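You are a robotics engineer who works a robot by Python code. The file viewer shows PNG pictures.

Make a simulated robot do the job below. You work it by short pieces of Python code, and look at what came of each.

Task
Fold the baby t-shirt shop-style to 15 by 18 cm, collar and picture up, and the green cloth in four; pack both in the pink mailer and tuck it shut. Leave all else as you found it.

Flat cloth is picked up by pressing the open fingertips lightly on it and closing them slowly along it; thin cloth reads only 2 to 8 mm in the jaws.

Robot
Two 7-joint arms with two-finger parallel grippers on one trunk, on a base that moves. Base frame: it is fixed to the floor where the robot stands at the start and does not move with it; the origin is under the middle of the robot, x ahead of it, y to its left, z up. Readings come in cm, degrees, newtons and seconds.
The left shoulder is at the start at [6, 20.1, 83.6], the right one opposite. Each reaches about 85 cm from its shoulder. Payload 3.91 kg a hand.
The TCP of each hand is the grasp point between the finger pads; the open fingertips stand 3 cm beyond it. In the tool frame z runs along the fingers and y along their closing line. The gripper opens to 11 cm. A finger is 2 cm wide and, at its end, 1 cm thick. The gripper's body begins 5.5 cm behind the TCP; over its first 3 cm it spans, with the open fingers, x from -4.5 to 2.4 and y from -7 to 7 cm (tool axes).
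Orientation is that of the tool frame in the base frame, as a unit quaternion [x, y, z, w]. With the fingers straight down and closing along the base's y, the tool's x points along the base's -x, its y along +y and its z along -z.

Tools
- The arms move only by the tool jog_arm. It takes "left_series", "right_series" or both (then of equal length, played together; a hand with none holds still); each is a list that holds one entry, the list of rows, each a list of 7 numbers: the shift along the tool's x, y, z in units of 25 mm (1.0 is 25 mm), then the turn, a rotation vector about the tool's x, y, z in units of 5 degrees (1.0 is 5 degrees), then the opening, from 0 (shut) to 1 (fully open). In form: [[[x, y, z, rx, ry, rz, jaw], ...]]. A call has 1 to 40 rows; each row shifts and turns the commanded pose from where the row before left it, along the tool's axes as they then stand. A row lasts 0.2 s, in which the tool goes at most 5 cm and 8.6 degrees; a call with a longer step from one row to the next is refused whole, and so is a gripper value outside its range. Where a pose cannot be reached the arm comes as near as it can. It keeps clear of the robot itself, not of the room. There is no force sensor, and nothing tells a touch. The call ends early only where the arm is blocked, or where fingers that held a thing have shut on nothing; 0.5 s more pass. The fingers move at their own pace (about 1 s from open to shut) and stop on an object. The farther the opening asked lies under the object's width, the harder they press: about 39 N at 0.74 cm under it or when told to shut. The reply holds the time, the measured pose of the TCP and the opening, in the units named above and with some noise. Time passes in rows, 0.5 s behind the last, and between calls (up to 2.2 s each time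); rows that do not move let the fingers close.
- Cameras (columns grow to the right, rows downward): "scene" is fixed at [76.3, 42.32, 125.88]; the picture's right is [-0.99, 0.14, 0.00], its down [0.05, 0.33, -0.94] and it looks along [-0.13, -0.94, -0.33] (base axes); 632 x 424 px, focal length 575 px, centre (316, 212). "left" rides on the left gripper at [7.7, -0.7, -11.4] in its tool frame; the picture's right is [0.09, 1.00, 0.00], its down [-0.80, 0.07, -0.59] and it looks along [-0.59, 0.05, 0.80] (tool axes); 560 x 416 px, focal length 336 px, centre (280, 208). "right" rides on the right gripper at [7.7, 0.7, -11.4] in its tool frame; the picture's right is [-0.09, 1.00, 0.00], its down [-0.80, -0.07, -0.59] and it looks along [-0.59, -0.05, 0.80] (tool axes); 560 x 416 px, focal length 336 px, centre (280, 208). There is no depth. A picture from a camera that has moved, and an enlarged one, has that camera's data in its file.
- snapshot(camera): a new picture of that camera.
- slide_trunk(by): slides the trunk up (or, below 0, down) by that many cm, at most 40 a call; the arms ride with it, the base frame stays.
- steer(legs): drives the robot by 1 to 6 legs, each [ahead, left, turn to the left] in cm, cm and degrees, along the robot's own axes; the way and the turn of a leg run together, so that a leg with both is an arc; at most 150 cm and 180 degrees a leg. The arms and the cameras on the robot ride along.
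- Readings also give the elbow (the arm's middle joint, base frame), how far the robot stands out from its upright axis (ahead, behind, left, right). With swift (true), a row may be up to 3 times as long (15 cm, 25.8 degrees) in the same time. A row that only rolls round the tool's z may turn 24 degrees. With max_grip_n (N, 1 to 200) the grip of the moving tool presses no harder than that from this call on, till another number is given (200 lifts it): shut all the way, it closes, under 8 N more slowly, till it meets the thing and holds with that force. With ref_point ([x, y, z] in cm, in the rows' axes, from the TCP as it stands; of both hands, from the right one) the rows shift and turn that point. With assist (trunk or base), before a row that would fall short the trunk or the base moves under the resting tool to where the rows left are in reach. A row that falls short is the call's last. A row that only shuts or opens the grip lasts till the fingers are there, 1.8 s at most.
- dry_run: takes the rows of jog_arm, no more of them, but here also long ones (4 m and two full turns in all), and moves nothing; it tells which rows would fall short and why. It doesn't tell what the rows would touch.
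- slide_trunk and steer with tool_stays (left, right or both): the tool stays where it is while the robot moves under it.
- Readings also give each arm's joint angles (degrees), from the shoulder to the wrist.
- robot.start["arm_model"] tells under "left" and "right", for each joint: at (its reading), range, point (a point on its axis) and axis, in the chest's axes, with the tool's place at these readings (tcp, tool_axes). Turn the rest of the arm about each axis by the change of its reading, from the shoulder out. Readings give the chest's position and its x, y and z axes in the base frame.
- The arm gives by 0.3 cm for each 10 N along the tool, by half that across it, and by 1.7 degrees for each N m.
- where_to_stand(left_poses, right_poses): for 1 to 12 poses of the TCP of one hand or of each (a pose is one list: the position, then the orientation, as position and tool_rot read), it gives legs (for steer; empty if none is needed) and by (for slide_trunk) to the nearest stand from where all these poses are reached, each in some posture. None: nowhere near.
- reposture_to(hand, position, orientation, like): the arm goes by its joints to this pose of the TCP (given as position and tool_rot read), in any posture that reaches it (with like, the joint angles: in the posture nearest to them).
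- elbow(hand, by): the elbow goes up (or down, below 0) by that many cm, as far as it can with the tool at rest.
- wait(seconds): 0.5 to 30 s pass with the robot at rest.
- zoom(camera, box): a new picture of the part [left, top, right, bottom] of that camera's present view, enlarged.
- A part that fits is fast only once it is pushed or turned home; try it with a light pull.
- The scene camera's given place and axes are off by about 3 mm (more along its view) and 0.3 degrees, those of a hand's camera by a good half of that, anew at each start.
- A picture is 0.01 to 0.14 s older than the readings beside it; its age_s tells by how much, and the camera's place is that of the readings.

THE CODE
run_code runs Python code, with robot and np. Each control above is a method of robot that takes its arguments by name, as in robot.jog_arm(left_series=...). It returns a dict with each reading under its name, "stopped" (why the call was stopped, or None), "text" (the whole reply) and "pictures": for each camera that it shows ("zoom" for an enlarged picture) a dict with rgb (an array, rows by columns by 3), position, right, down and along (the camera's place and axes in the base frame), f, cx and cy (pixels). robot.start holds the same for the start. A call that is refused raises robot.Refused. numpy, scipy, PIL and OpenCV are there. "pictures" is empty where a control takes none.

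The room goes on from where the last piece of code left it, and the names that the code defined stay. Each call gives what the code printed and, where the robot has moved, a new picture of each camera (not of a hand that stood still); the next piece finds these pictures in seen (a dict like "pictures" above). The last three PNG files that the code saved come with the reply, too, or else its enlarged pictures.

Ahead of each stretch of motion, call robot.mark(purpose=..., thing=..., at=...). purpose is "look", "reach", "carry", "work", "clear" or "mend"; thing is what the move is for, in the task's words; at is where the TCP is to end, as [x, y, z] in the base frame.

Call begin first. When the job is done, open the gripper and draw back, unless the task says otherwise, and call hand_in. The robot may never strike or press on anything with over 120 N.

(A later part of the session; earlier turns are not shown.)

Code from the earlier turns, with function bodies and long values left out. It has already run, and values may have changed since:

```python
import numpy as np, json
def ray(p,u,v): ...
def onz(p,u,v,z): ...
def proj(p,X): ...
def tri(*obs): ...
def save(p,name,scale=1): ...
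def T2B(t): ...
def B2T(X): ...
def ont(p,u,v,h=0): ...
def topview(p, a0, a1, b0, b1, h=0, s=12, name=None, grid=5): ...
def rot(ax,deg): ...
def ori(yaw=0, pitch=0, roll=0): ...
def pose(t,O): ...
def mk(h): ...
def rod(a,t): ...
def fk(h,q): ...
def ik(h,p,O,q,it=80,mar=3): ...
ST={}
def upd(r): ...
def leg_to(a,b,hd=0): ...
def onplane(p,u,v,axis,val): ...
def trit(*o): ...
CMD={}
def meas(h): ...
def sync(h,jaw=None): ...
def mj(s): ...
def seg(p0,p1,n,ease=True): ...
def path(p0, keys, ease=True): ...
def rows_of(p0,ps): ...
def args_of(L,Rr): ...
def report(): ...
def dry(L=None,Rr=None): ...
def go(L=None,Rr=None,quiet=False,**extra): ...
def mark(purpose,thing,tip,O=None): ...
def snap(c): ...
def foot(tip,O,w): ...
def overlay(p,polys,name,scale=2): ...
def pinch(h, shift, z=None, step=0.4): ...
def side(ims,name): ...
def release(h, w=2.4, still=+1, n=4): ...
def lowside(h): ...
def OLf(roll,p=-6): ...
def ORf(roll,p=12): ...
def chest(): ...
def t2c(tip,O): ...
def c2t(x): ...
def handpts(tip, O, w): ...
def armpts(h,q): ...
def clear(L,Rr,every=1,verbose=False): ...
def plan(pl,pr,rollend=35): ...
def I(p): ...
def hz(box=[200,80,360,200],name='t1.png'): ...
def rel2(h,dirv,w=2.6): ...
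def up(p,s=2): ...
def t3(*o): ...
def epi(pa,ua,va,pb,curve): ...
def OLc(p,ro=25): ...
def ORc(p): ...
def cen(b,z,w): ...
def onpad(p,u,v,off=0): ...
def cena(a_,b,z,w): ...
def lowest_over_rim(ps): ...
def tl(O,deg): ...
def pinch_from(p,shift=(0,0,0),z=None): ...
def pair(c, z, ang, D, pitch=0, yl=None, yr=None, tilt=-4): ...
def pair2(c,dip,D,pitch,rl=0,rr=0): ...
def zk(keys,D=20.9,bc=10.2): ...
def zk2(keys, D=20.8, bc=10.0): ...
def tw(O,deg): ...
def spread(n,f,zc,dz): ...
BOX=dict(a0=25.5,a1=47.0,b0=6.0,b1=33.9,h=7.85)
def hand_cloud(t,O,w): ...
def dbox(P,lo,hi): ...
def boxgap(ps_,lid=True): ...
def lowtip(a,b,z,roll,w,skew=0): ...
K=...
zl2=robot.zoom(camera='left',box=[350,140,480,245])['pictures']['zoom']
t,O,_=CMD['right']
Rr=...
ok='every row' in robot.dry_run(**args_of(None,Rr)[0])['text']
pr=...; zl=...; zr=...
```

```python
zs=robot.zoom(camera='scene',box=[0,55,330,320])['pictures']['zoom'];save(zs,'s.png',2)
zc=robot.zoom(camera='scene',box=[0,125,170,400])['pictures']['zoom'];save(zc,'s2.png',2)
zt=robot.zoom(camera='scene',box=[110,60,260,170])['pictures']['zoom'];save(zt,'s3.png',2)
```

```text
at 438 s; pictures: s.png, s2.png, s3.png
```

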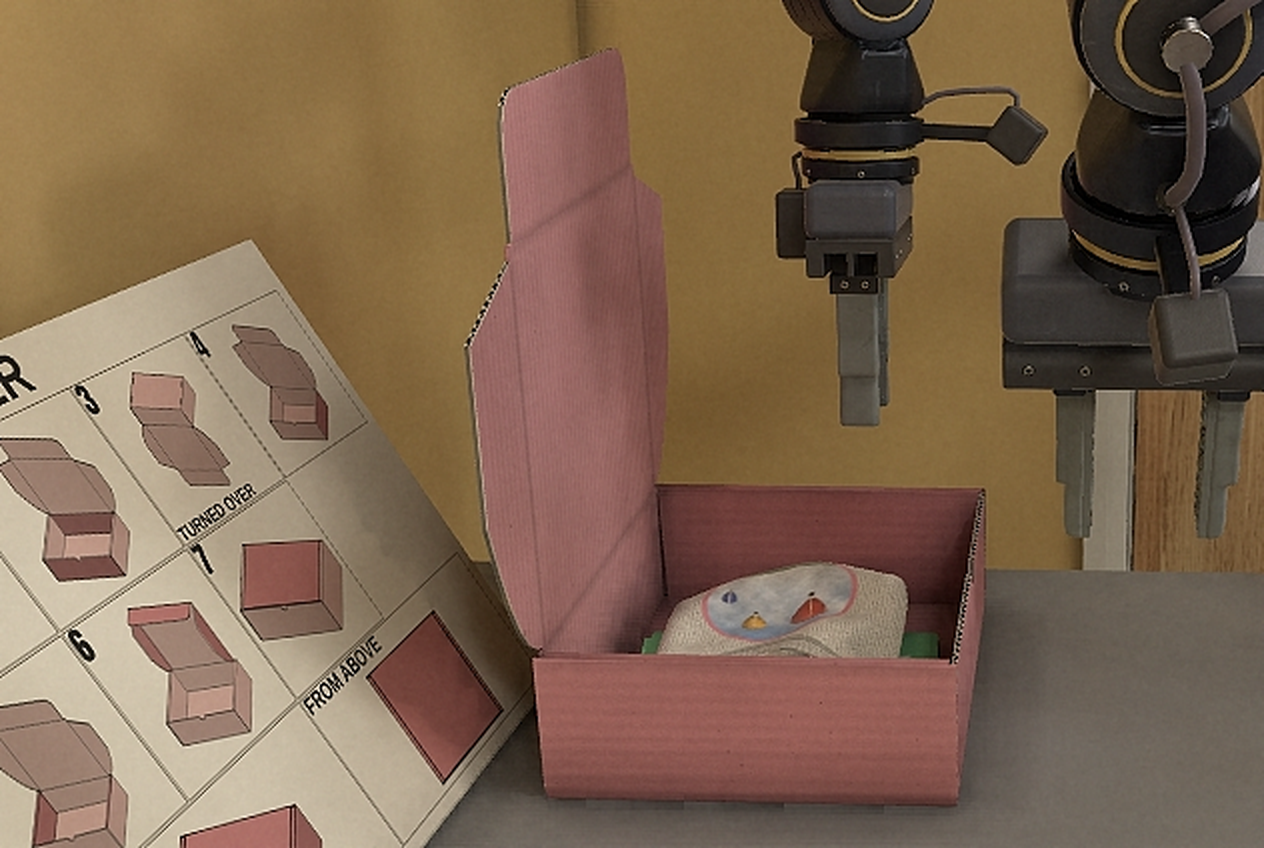

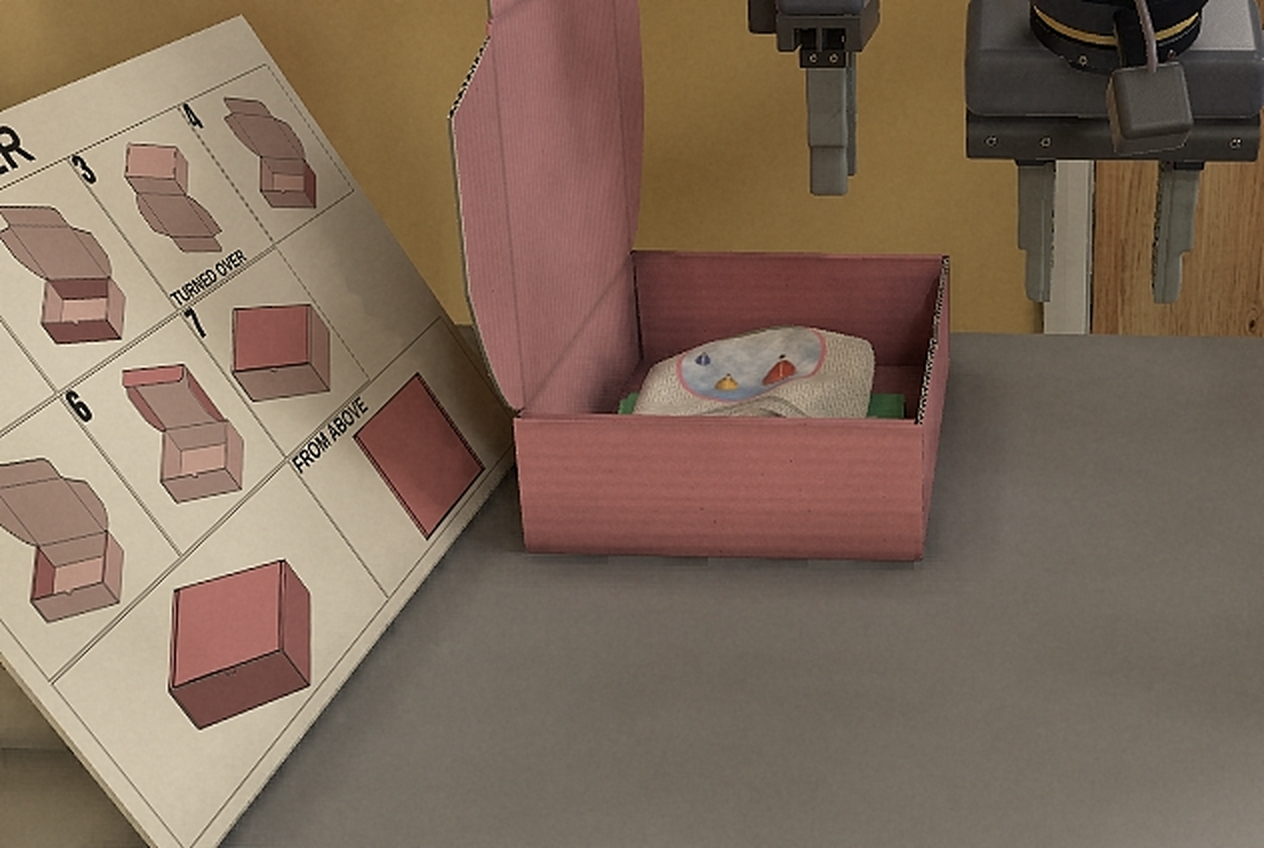

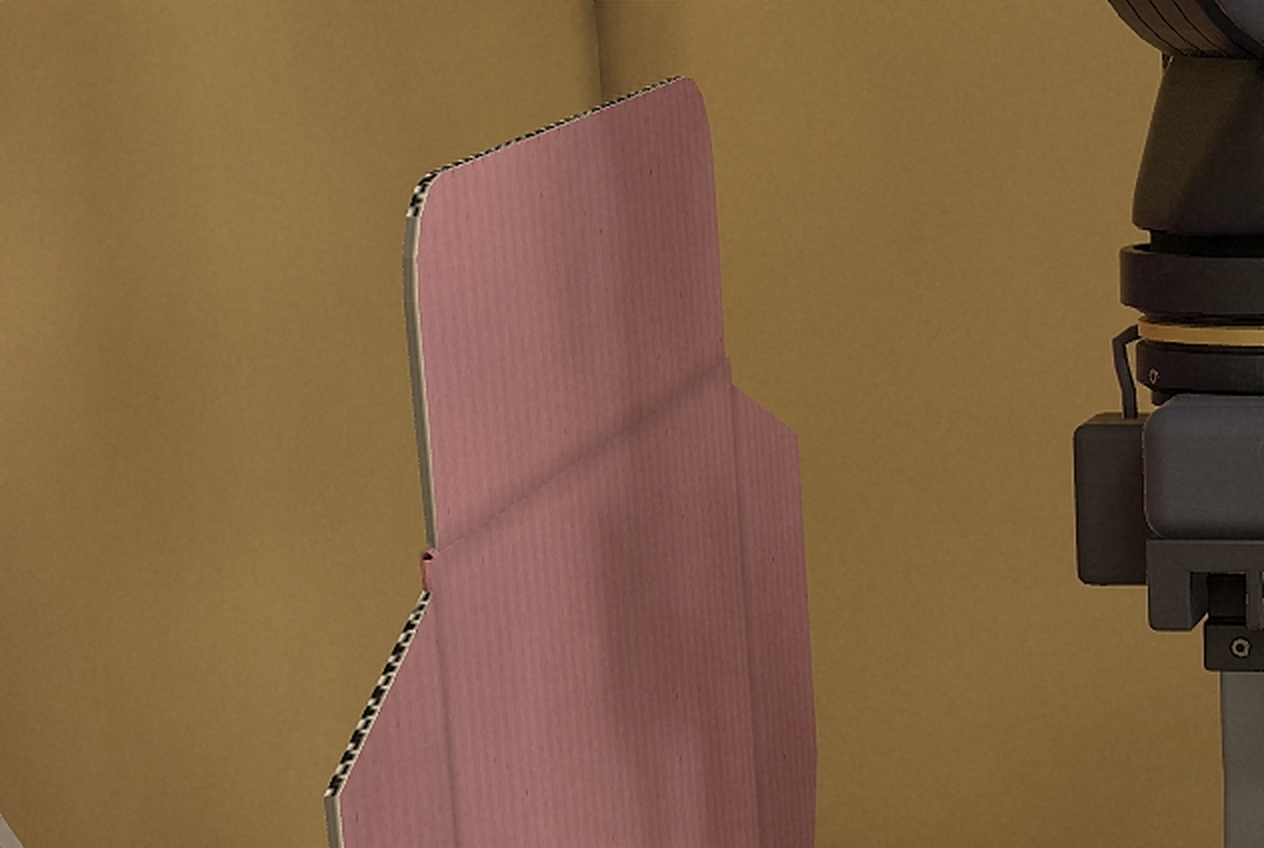

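```python
ps=snap('scene'); pl=snap('left'); pr=snap('right')
save(ps,'s.png',2); save(pl,'l.png',2); save(pr,'r.png',2)
print(CMD)
import inspect
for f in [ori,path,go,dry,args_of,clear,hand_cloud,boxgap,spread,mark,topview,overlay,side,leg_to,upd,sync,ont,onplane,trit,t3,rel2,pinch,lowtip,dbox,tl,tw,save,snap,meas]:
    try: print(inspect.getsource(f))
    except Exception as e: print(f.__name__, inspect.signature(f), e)
print(BOX)
```

```text
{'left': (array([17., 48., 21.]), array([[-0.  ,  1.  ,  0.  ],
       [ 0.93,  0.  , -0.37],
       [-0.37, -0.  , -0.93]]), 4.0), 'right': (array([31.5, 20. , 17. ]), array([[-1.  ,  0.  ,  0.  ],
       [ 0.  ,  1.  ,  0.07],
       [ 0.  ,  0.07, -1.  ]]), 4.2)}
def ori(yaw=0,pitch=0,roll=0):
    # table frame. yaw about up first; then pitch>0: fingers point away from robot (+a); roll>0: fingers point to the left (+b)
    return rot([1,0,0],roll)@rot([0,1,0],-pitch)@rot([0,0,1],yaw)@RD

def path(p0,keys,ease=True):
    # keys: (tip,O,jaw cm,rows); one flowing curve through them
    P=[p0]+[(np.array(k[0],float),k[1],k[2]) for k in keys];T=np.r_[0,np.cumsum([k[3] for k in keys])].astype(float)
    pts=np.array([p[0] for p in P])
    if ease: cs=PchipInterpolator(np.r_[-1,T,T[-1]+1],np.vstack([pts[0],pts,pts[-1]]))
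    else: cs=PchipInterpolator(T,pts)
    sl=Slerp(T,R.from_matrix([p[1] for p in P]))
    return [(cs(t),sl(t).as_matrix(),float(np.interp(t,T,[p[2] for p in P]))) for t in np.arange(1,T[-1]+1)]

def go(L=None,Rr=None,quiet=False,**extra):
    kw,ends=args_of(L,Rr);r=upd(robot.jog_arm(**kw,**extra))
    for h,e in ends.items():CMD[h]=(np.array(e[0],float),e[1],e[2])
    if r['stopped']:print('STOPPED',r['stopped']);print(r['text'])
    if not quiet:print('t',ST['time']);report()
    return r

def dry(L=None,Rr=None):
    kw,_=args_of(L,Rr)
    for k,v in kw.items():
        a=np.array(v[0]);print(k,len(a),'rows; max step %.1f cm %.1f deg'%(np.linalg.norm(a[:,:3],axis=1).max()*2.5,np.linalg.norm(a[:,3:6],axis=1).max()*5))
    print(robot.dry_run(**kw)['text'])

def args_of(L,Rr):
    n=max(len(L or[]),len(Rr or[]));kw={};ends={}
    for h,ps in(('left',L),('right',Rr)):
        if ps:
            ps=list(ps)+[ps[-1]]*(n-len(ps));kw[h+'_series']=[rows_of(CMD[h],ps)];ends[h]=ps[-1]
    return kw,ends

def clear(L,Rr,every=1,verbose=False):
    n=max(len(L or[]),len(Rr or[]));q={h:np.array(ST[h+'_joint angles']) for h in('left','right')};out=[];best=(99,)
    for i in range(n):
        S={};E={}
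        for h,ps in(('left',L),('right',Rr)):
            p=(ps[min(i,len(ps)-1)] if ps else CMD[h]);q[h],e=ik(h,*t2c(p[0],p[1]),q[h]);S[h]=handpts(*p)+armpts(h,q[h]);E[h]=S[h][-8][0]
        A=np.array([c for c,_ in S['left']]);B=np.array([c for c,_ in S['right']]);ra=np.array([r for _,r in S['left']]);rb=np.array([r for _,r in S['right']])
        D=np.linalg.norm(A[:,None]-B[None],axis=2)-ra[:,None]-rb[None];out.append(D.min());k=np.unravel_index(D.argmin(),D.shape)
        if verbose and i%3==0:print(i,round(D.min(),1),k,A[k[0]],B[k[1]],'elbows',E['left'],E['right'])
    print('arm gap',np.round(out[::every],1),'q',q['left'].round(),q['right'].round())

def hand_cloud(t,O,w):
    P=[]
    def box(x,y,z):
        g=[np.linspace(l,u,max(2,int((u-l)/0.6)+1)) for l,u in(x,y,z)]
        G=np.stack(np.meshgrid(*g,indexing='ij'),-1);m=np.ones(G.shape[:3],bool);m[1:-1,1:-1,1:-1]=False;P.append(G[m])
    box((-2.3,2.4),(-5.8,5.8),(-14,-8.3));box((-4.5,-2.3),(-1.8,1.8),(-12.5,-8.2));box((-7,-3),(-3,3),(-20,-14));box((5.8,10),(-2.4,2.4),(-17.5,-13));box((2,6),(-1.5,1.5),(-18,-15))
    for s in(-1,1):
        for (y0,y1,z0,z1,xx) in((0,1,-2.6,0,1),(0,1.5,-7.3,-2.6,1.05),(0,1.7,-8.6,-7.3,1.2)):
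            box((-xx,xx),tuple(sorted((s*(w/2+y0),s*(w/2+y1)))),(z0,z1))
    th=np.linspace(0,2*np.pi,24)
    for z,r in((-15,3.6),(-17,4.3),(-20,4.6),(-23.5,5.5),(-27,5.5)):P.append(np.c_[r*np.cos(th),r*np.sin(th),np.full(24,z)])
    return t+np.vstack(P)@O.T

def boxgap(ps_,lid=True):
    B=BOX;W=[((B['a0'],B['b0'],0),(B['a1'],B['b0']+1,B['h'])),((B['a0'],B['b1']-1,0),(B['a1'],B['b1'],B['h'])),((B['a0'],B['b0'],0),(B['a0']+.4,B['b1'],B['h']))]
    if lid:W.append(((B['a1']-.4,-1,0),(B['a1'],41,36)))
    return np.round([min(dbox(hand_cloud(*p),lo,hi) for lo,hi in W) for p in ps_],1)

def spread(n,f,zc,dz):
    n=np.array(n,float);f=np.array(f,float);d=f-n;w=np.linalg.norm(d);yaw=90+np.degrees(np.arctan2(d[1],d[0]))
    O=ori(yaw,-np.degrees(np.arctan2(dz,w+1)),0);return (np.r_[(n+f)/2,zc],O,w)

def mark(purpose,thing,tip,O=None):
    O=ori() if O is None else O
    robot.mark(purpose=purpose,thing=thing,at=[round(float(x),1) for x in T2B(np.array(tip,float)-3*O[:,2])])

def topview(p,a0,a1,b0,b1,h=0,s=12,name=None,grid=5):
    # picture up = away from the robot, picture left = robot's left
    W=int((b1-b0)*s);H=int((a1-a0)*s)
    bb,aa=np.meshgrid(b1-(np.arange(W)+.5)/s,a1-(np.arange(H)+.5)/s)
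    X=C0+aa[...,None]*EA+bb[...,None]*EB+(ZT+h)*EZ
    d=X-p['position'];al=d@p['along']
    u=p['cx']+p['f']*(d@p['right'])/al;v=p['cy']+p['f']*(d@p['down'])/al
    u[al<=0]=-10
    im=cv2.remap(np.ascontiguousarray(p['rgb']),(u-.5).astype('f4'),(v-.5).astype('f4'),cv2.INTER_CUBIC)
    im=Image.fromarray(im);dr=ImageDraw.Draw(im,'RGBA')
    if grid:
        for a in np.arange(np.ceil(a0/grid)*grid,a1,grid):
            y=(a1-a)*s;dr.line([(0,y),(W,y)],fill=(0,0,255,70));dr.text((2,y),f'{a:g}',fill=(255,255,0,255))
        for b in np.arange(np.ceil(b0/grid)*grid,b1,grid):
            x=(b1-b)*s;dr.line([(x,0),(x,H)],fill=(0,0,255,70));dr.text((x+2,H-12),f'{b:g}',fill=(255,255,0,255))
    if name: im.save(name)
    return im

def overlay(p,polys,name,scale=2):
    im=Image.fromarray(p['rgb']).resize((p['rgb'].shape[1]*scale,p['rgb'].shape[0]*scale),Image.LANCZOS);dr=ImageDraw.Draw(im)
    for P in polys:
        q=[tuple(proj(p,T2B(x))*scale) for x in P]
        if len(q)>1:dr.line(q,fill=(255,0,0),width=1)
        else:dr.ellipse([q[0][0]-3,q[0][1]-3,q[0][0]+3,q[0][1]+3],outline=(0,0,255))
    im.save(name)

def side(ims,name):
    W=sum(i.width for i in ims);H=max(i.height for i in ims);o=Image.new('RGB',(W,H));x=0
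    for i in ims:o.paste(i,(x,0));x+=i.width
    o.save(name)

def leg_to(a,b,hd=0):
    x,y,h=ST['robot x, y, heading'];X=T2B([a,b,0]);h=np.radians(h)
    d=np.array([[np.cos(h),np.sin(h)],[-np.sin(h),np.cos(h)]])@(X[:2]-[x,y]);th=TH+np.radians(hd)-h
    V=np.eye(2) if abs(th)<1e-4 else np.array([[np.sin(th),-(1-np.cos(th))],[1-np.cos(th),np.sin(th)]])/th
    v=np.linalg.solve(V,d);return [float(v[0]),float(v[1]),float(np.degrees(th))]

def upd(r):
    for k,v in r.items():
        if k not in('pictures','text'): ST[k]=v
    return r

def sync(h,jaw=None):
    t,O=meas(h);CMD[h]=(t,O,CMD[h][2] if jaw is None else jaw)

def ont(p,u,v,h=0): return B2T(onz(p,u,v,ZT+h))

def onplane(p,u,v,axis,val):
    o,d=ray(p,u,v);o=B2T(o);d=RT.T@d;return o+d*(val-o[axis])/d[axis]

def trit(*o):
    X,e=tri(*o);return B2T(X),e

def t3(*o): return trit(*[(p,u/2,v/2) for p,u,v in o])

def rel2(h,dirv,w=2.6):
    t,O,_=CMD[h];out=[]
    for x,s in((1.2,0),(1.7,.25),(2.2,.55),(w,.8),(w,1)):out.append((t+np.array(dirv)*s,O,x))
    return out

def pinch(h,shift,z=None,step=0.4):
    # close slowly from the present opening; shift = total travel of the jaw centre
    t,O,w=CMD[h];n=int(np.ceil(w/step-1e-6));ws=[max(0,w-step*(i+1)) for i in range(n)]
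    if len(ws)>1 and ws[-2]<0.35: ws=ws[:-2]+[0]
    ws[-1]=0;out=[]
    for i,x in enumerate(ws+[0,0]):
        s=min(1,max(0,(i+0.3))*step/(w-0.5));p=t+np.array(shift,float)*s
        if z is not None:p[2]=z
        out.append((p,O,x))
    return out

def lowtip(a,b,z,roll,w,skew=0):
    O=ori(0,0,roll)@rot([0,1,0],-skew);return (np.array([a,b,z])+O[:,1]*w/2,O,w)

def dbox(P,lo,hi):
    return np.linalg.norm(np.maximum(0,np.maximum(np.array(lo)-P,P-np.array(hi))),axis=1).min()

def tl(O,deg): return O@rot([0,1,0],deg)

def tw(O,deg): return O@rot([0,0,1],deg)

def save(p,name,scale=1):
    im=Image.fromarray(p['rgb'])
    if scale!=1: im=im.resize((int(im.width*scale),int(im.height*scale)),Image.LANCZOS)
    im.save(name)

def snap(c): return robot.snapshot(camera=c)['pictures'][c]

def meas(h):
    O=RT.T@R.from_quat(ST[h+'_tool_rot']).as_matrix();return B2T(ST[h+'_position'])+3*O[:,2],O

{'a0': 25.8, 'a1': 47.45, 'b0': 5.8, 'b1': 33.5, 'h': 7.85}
at 438 s; pictures: s.png, l.png, r.png
```

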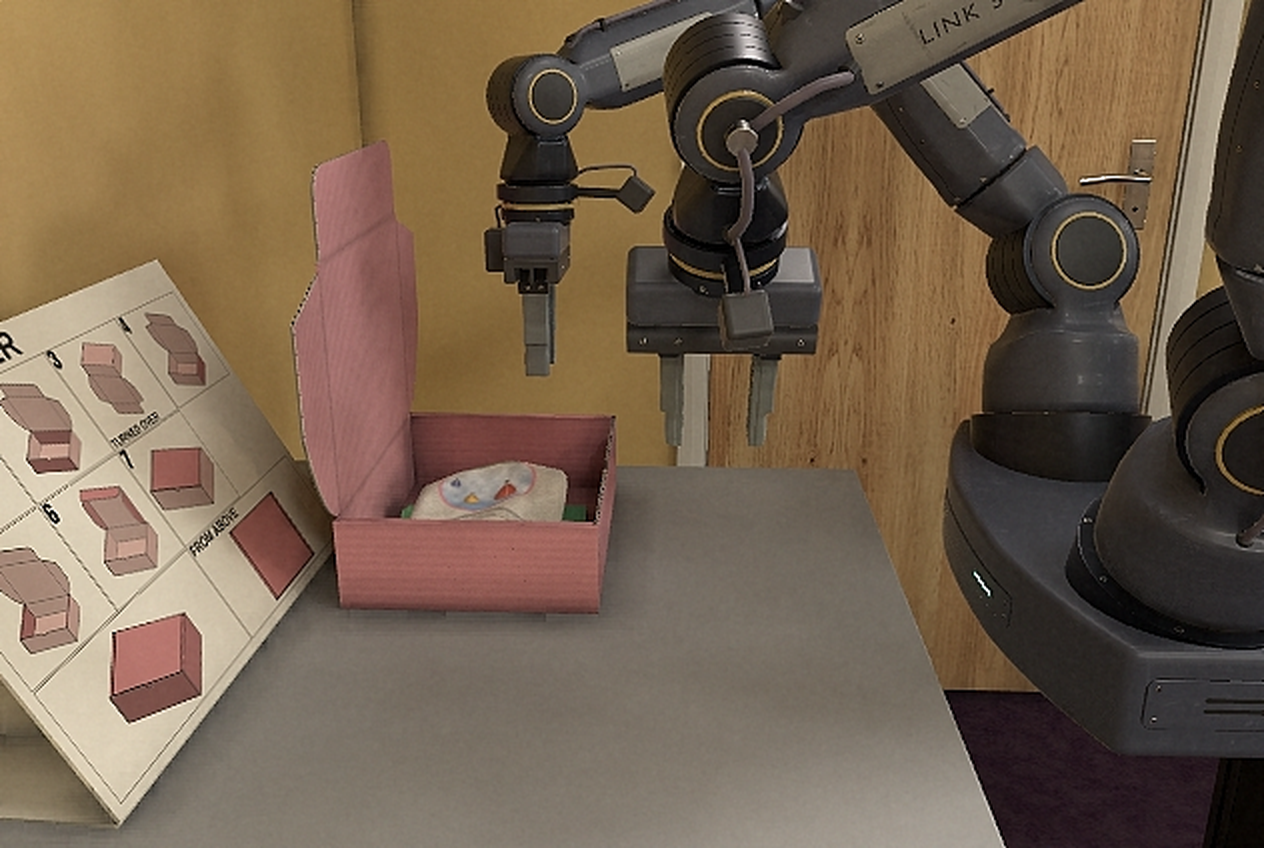

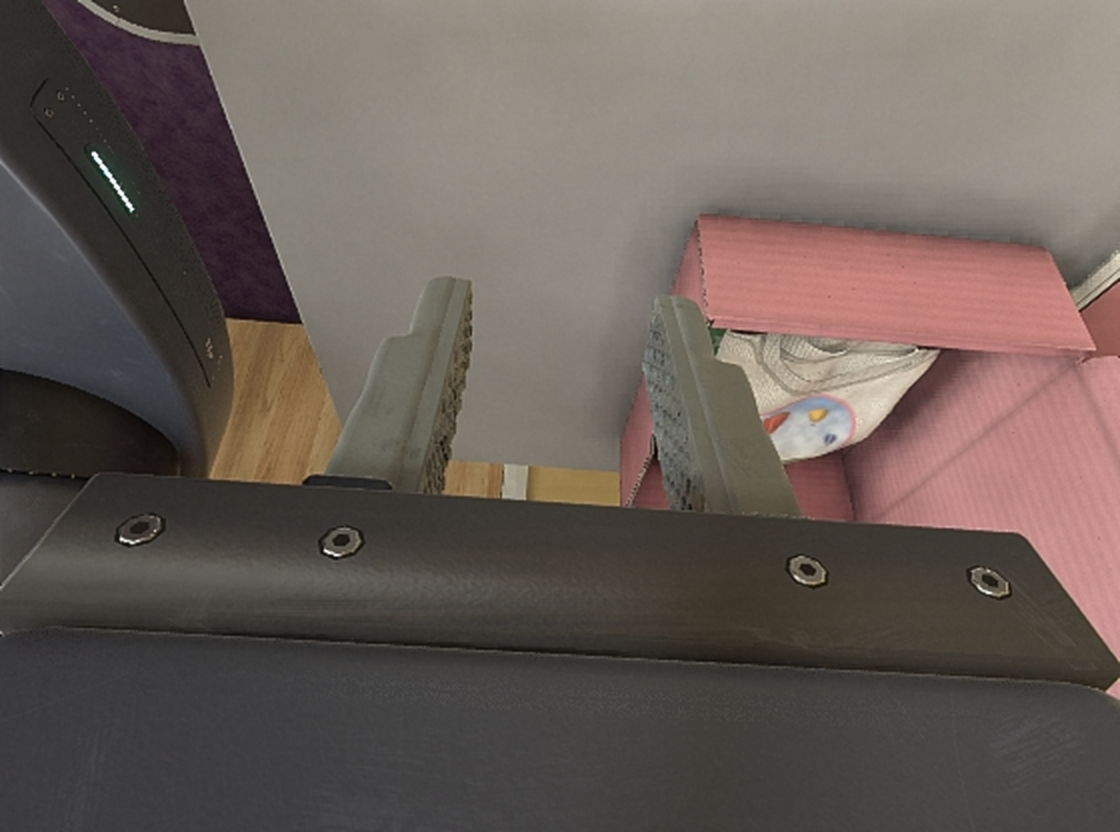

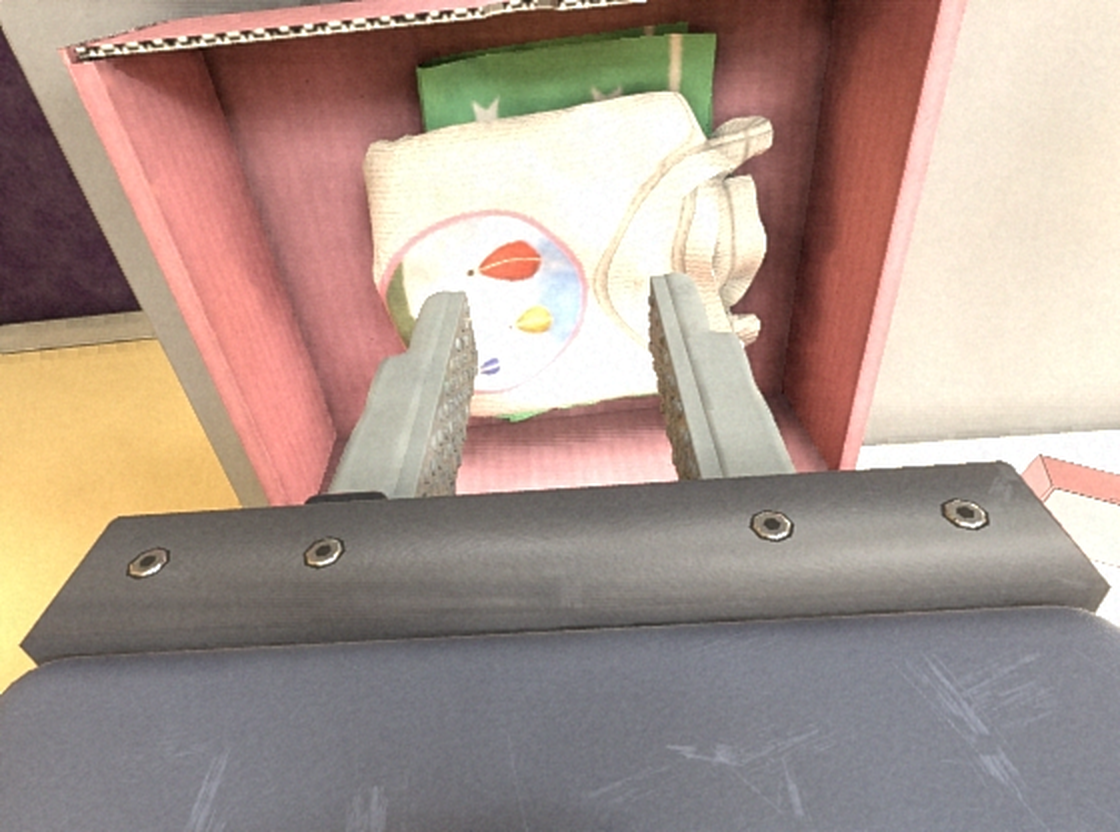

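```python
z1=robot.zoom(camera='right',box=[160,0,440,220])['pictures']['zoom']; save(z1,'z1.png',2)
z2=robot.zoom(camera='scene',box=[120,60,330,320])['pictures']['zoom']; save(z2,'z2.png',2)
z3=robot.zoom(camera='scene',box=[0,125,170,400])['pictures']['zoom']; save(z3,'z3.png',2)
print(z1['rgb'].shape,z2['rgb'].shape,z3['rgb'].shape)
```

```text
(416, 560, 3) (424, 632, 3) (424, 632, 3)
at 438 s; pictures: z1.png, z2.png, z3.png
```

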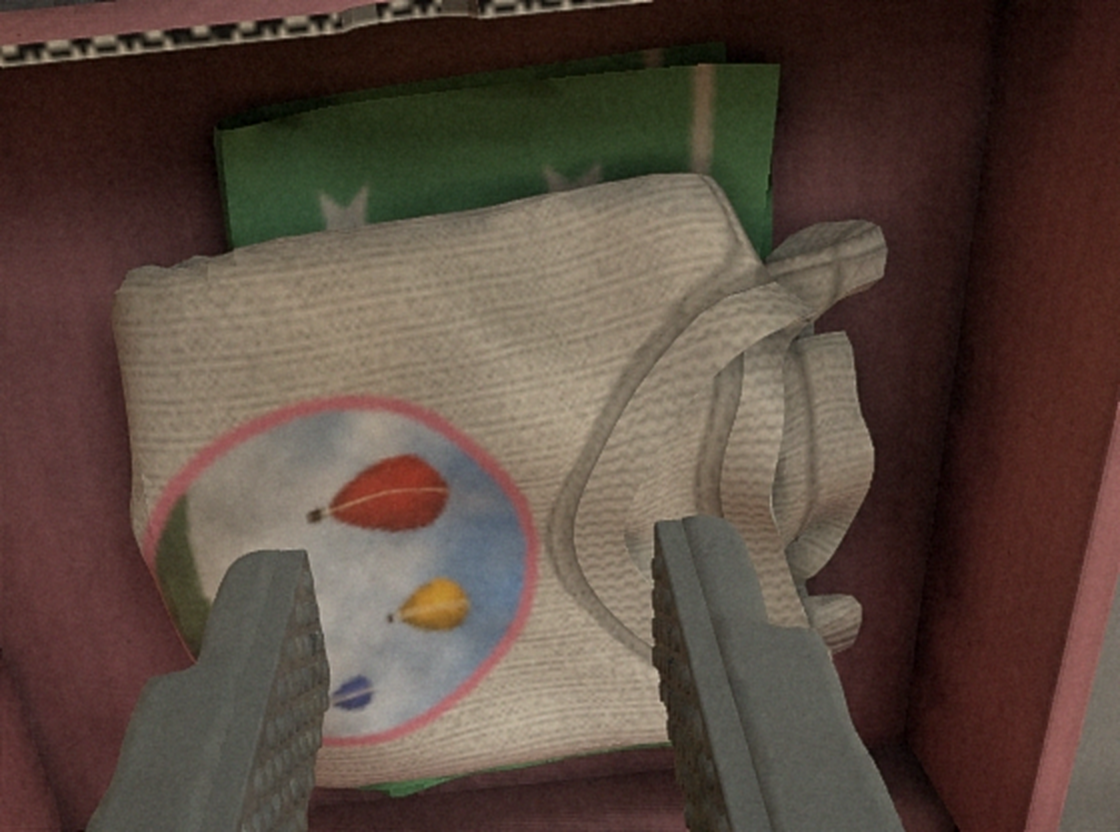

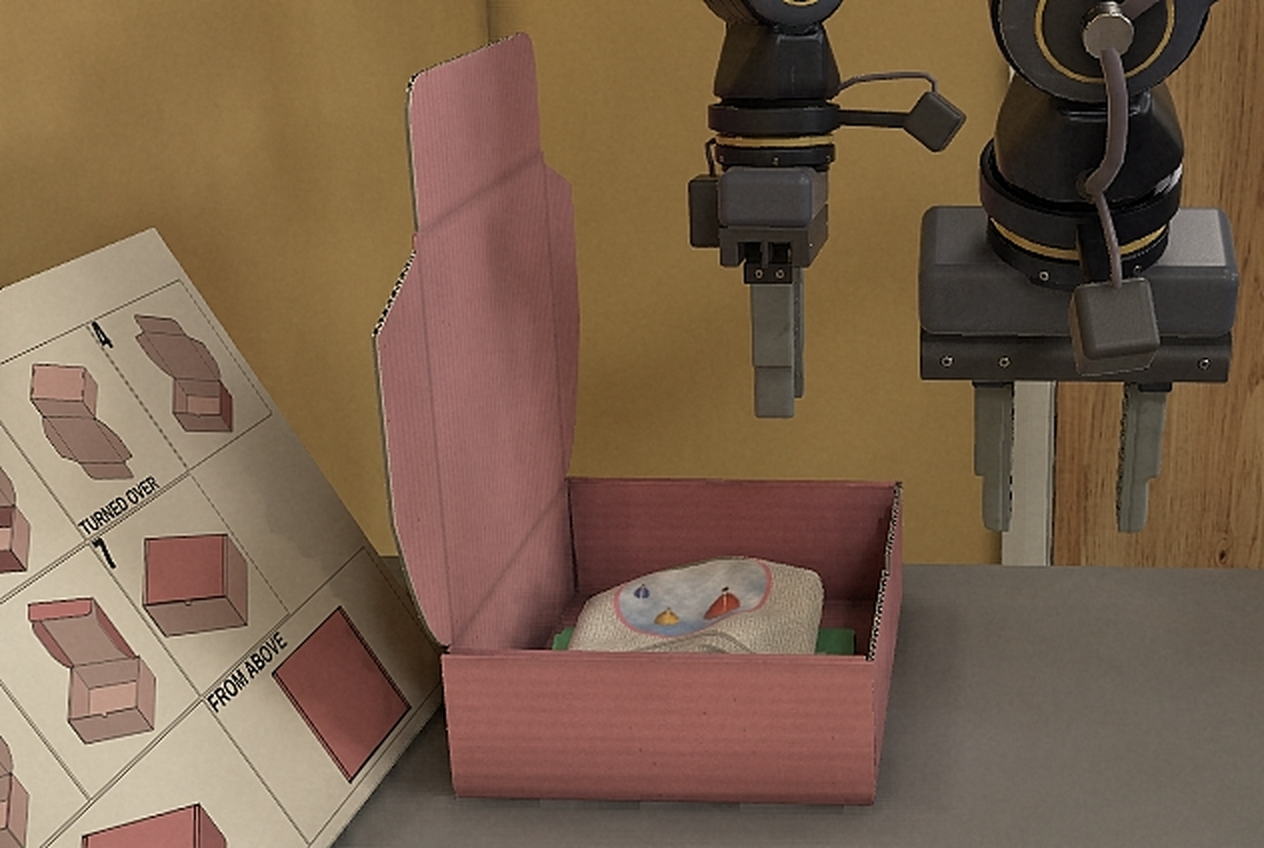

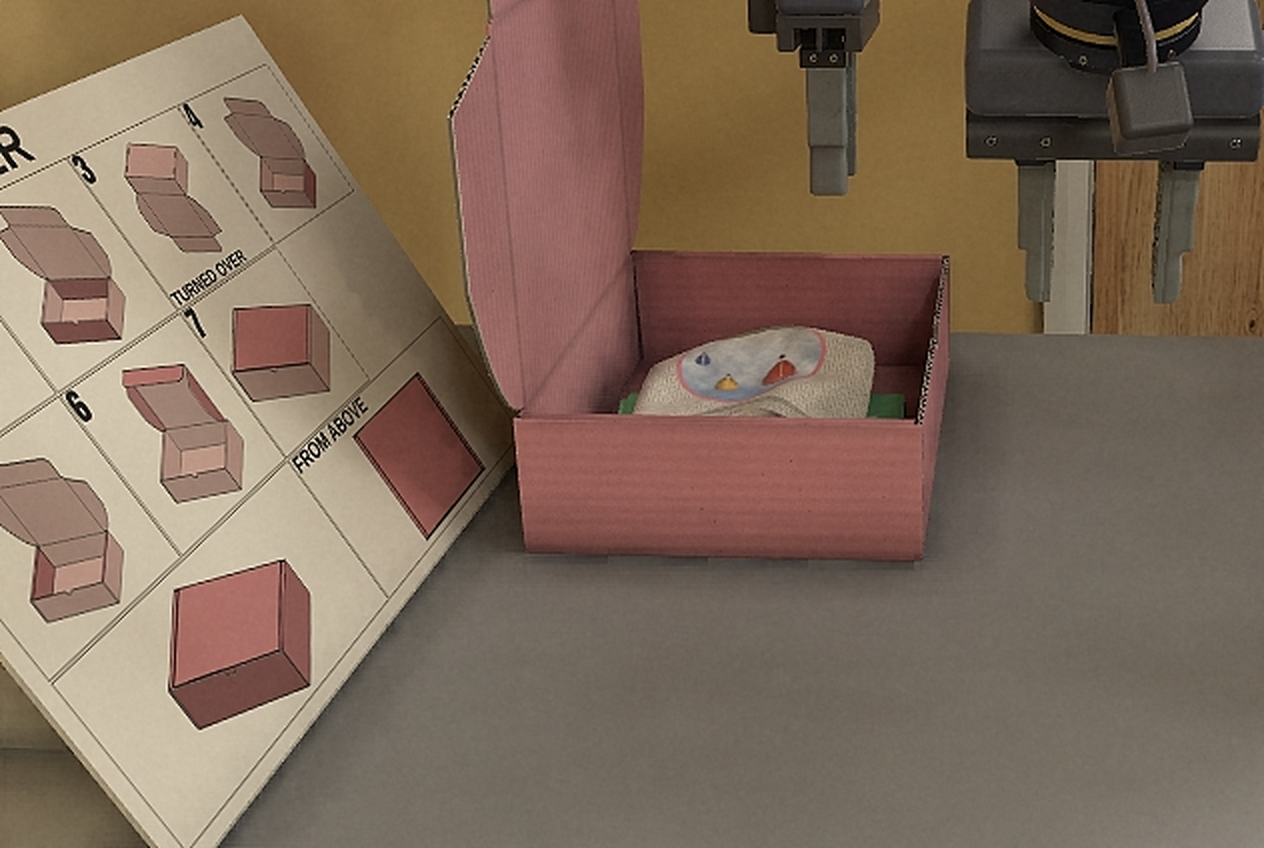

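```python
topview(pr,24,50,4,36,h=3.2,s=28,name='tv.png',grid=2)
for nm,(u,v),h in [('near hem corner',(885,225),2),('near hem corner2',(885,275),2),('hem mid',(873,460),2.5),('far hem',(862,600),2),('far hem2',(850,650),2),('shoulder near',(710,175),3),('fold near',(115,295),2.5),('fold mid',(135,540),2.5),('collar back',(780,450),3.5),('far edge',(660,745),2.5),('far edge l',(330,785),2.5)]:
    print(nm,ont(z1,u/2,v/2,h).round(1))
```

```text
near hem corner [31.2 30.1  2. ]
near hem corner2 [32.3 30.2  2. ]
hem mid [36.5 30.2  2.5]
far hem [40.6 30.4  2. ]
far hem2 [42.1 30.2  2. ]
shoulder near [29.6 26.   3. ]
fold near [30.7 13.1  2.5]
fold mid [36.4 12.1  2.5]
collar back [35.5 27.6  3.5]
far edge [44.2 24.9  2.5]
far edge l [44.3 15.6  2.5]
at 438 s; pictures: tv.png
```

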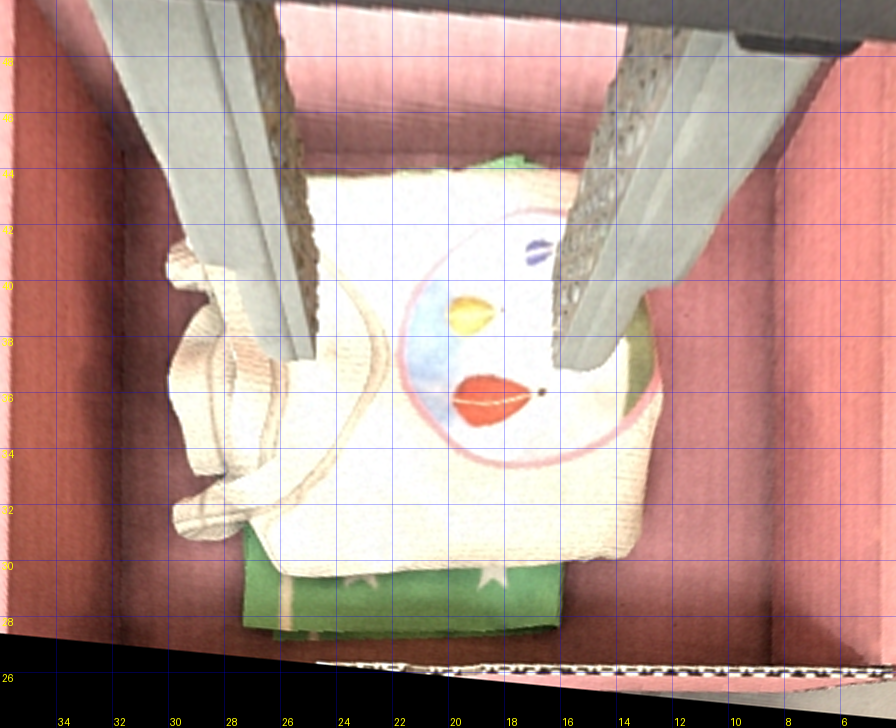

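```python
for nm,u,v,b in [('tuck top L',412,76,32.4),('tuck top R',528,33,7),('crease L',417,232,32.4),('crease R',543,160,7),('side crease L mid',432,430,32.4),('side crease L low',448,645,32.4),('side crease R low',562,490,7),('box L back top',443,656,33.5),('box L front top',872,660,33.5),('box R back top',568,479,5.8),('box R front top',901,484,5.8),('box L back bot',454,797,33.5),('box L front bot',873,805,33.5)]:
    print(nm,onplane(z2,u/2,v/2,1,b).round(2))
for nm,u,v in [('Lflap top corner',376,337),('Lflap',395,545),('Lflap',415,610),('Lflap',440,645),('Lflap top',415,250)]:
    print(nm,[onplane(z2,u/2,v/2,1,b).round(1) for b in (38,39.5,41)])
am=robot.start['arm_model']
print(am['right'])
print({k:v for k,v in ST.items()})
z4=robot.zoom(camera='scene',box=[135,62,225,175])['pictures']['zoom']; save(z4,'z4.png',2)
z5=robot.zoom(camera='scene',box=[135,160,225,275])['pictures']['zoom']; save(z5,'z5.png',2)
z6=robot.zoom(camera='scene',box=[15,235,110,305])['pictures']['zoom']; save(z6,'z6.png',2)
```

```text
tuck top L [46.78 32.4  35.92]
tuck top R [47.63  7.   35.46]
crease L [47.19 32.4  28.77]
crease R [47.25  7.   28.08]
side crease L mid [47.34 32.4  19.1 ]
side crease L low [47.52 32.4   7.78]
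side crease R low [47.46  7.    7.3 ]
box L back top [47.47 33.5   7.67]
box L front top [26.07 33.5   7.82]
box R back top [47.32  5.8   7.63]
box R front top [26.07  5.8   7.56]
box L back bot [47.58 33.5  -0.2 ]
box L front bot [26.1  33.5  -0.22]
Lflap top corner [array([47.7, 38. , 25.2]), array([47.2, 39.5, 25.5]), array([46.7, 41. , 25.9])]
Lflap [array([47.8, 38. , 15.3]), array([47.3, 39.5, 15.8]), array([46.7, 41. , 16.4])]
Lflap [array([47.1, 38. , 12. ]), array([46.6, 39.5, 12.7]), array([46.1, 41. , 13.3])]
Lflap [array([46.1, 38. , 10.3]), array([45.6, 39.5, 10.9]), array([45.1, 41. , 11.6])]
Lflap top [array([45.6, 38. , 29.1]), array([45.1, 39.5, 29.4]), array([44.6, 41. , 29.7])]
{'at': [10.63, -11.79, -0.32, 96.39, -19.76, 91.33, -12.1], 'range': [[-129.0, 129.0], [-84.0, 118.0], [-147.0, 147.0], [2.0, 152.0], [-164.0, 164.0], [-115.0, 115.0], [-172.0, 172.0]], 'point': [[5.91, -14.55, -15.07], [5.9, -20.05, 0.05], [3.85, -23.09, 9.51], [-0.93, -30.17, 31.57], [8.83, -32.27, 31.82], [29.57, -36.72, 32.35], [29.58, -36.73, 25.35]], 'axis': [[0.0012, 0.3419, -0.9397], [0.1841, 0.9236, 0.3363], [-0.2019, -0.2993, 0.9326], [0.1894, 0.9223, 0.337], [0.9774, -0.2098, 0.0249], [0.2099, 0.9777, -0.0011], [0.0015, -0.0015, -1.0]], 'slides': [False, False, False, False, False, False, False], 'tcp': [29.6, -36.75, 11.85], 'tool_axes': [[-1.0, 0.0003, -0.0015], [0.0003, 1.0, -0.0015], [0.0015, -0.0015, -1.0]]}
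{'robot x, y, heading': [18.74, -35.94, -10.3], 'stopped': None, 'time': 438.0, 'left_position': [60.97, -24.9, 103.75], 'left_tool_rot': [0.753, 0.63, -0.147, 0.123], 'left_width': 4.17, 'left_joint angles': [-14.5, 10.5, -16.3, 107.9, 5.6, 62.0, -94.0], 'left_elbow': [35.7, -8.8, 137.1], 'right_position': [69.94, -56.34, 100.07], 'right_tool_rot': [0.091, 0.995, 0.033, 0.002], 'right_width': 4.21, 'right_joint angles': [-5.9, 41.5, 15.3, 76.3, -27.1, 70.8, 28.6], 'right_elbow': [41.4, -67.5, 129.9], 'trunk travel left (down, up)': [-49.8, 9.2], 'stands out': [59.0, 29.0, 36.0, 34.0], 'chest position': [18.66, -36.17, 105.35], 'chest axes': [[0.9833, -0.1818, -0.002], [0.1818, 0.9833, -0.0004], [0.0021, 0.0, 1.0]], "left joints allow a turn about the tool's z of": [80.0, -320.0], "right joints allow a turn about the tool's z of": [190.0, -220.0], 'right hand out of reach, approached as far as the arm can': 'row 16 (row 16: joint 6 at its end (1 is at the shoulder); short by 0.4 cm and 3.0 degrees)'}
at 438 s; pictures: z4.png, z5.png, z6.png
```

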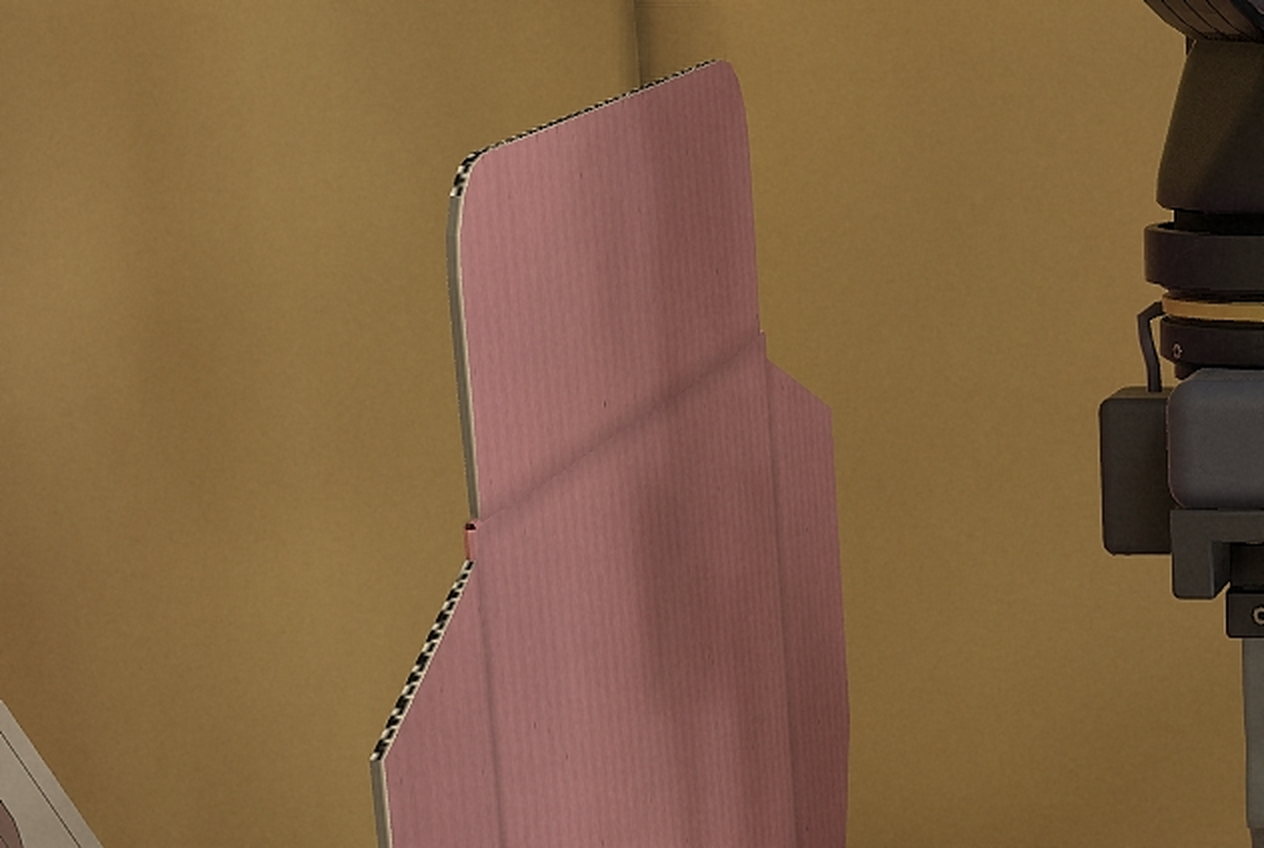

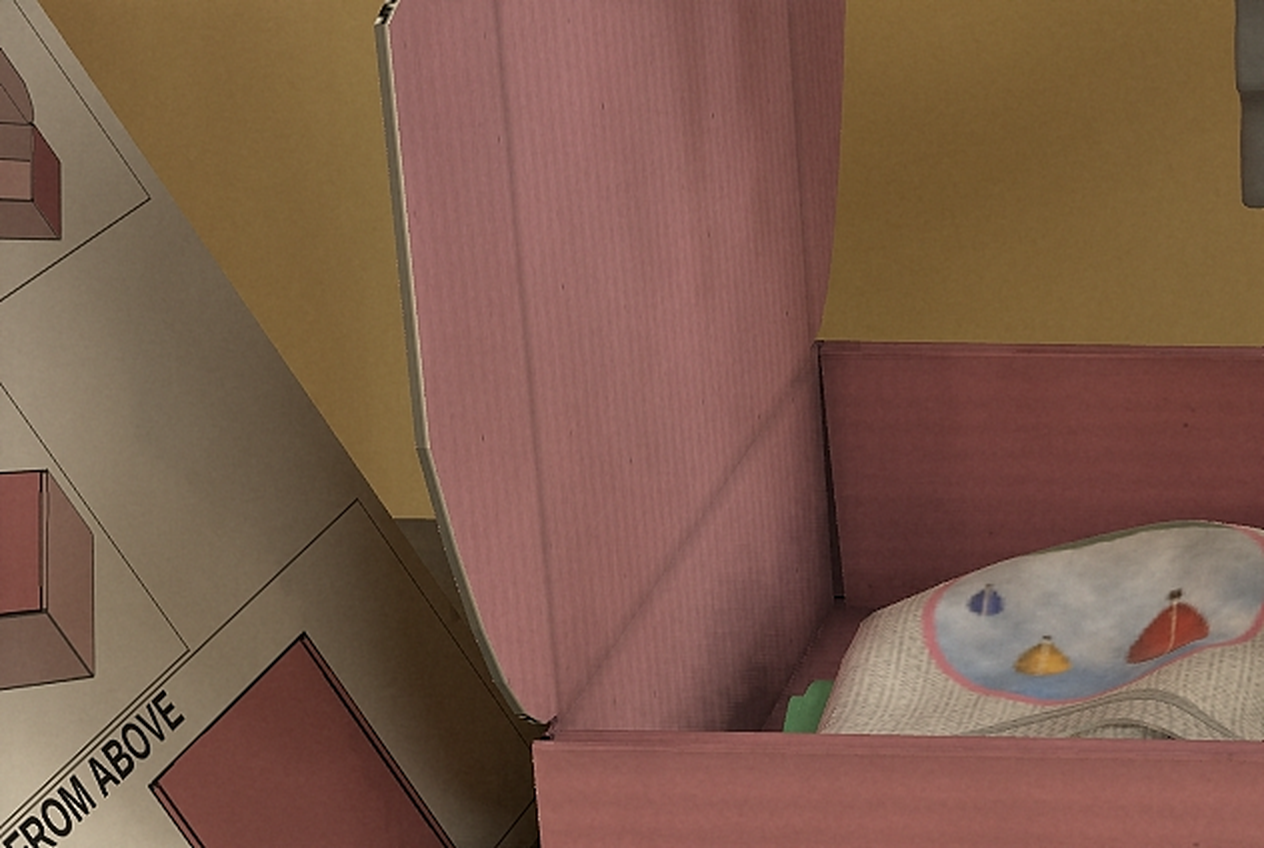

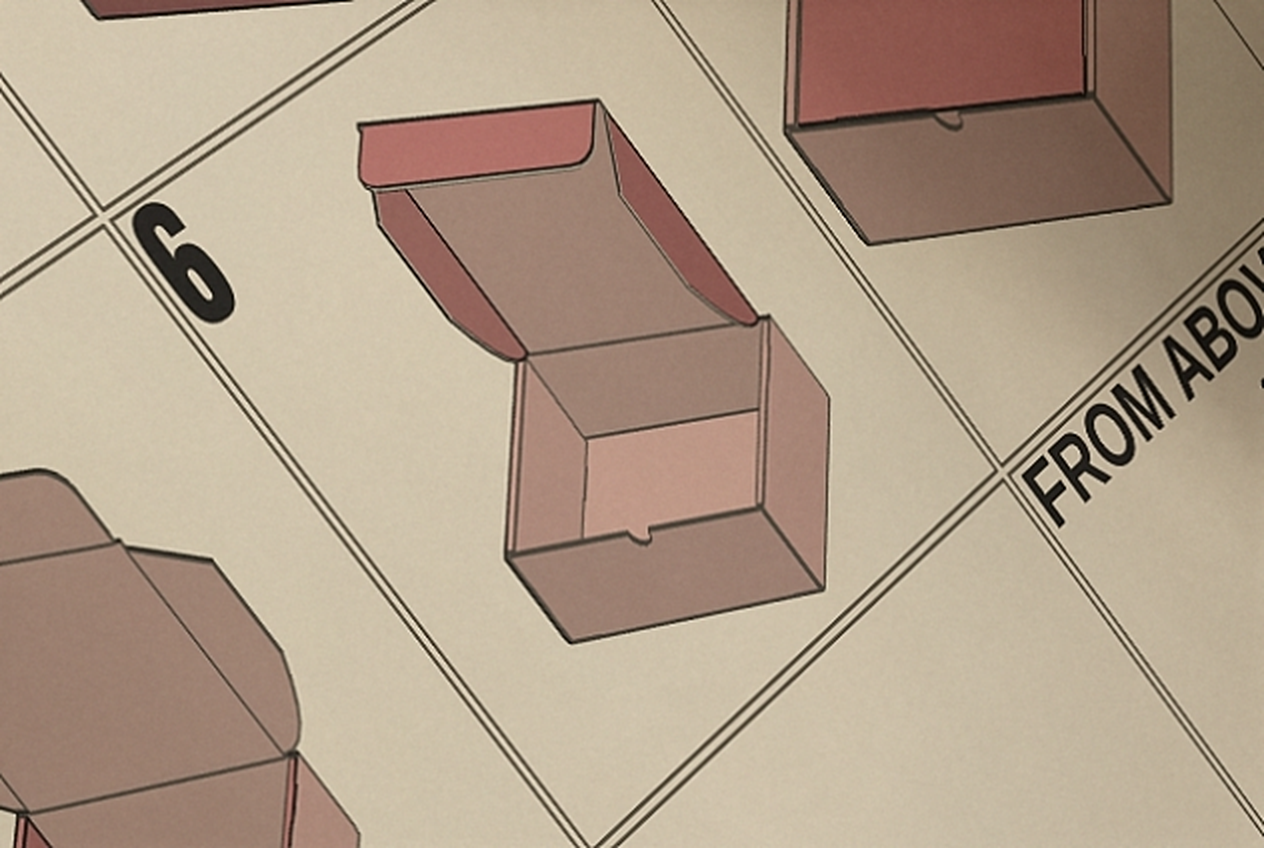

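```python
zz=robot.zoom(camera='scene',box=[450,270,632,424])['pictures']['zoom']; save(zz,'z4.png',2)
for u,v in[(1218,765),(1203,845),(1110,750),(945,520),(970,420)]:
    print((u,v),[onplane(ps,u/2,v/2,1,b).round(1) for b in(25,31,37,43)])
AC=47.1;BC={1:32.3,-1:7.1}
def fork(s,th,lead,w,tilt=40,r=4.3,z=22.6,off=0):
    # side flap at angle th; the fork's middle plane crosses it at radius rm
    d=lambda t:np.array([-np.sin(np.radians(t)),s*np.cos(np.radians(t)),0])
    rm=5.25;c=np.array([AC,BC[s],z])+rm*d(th);hh=th+lead
    return (c+(r-rm)*d(hh)+off*d(hh+90),rot([0,0,1],s*hh)@ori(-s*90,0,-s*tilt),w)
def sim(h,poses,shift,q=None):
    q=np.array(ST[h+'_joint angles']) if q is None else q
    for p in poses:
        q,e=ik(h,*t2c(p[0]-np.array(shift),p[1]),q);print(h,p[0].round(1),'e %.2f'%e,q.round())
    return q
for sh in([4,0,9],[7,0,9]):
  print(sh)
  for h,s in(('left',1),('right',-1)):
    sim(h,[fork(s,30,0,2),fork(s,0,0,2),fork(s,45,14,2),fork(s,86,14,2),fork(s,125,-25,2)],sh)
```

```text
(1218, 765) [array([-31.3,  25. , -19.6]), array([-27.9,  31. , -15.4]), array([-24.6,  37. , -11.1]), array([-21.3,  43. ,  -6.9])]
(1203, 845) [array([-31.3,  25. , -28.6]), array([-28. ,  31. , -23.8]), array([-24.7,  37. , -19. ]), array([-21.4,  43. , -14.2])]
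(1110, 750) [array([-21.1,  25. , -18.2]), array([-18.5,  31. , -14.1]), array([-15.8,  37. ,  -9.9]), array([-13.1,  43. ,  -5.8])]
(945, 520) [array([-3.8, 25. ,  5. ]), array([-2.2, 31. ,  7.6]), array([-0.7, 37. , 10.2]), array([ 0.8, 43. , 12.9])]
(970, 420) [array([-5.1, 25. , 14.2]), array([-3.4, 31. , 16.3]), array([-1.8, 37. , 18.3]), array([-0.2, 43. , 20.3])]
[4, 0, 9]
left [45.  36.  22.6] e 0.01 [-11.  47. -11.  78.  35.  39. -83.]
left [47.1 36.6 22.6] e 0.01 [ -3.  63.  -6.  45.  26.  74. -97.]
left [44.2 35.5 22.6] e 0.02 [-27.  44. -22.  93.  39.  15. -57.]
left [42.8 32.8 22.6] e 0.00 [-68.  76. -72.  90.  55.  28.  -1.]
left [43.7 29.5 22.6] e 0.01 [-69.  81. -74.  84.  54.  32.   6.]
right [45.   3.4 22.6] e 0.01 [ 41.  52.  46.  66. -19.  57. -69.]
right [47.1  2.8 22.6] e 0.01 [ 24.  72.  47.  16. -25. 100. -99.]
right [44.2  3.9 22.6] e 0.00 [ 37.  39.  34.  88. -22.  27. -36.]
right [42.8  6.6 22.6] e 0.00 [-30.  39. -39. 102. -19.   6.  27.]
right [43.7  9.9 22.6] e 0.00 [-35.  43. -41.  99. -17.   7.  30.]
[7, 0, 9]
left [45.  36.  22.6] e 0.00 [-11.  43. -10.  86.  36.  36. -85.]
left [47.1 36.6 22.6] e 0.00 [ -4.  56.  -5.  57.  26.  68. -99.]
left [44.2 35.5 22.6] e 0.02 [-28.  40. -21. 100.  42.  11. -60.]
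left [42.8 32.8 22.6] e 0.01 [-73.  77. -75.  97.  62.  28.  -6.]
left [43.7 29.5 22.6] e 0.01 [-74.  82. -77.  91.  60.  32.   2.]
right [45.   3.4 22.6] e 0.01 [ 46.  48.  47.  75. -17.  53. -70.]
right [47.1  2.8 22.6] e 0.00 [ 32.  65.  49.  37. -23.  90. -95.]
right [44.2  3.9 22.6] e 0.00 [ 40.  35.  35.  95. -19.  24. -38.]
right [42.8  6.6 22.6] e 0.01 [-35.  37. -45. 108. -10.   3.  19.]
right [43.7  9.9 22.6] e 0.00 [-40.  42. -47. 106.  -8.   4.  22.]
at 438 s; pictures: z4.png
```

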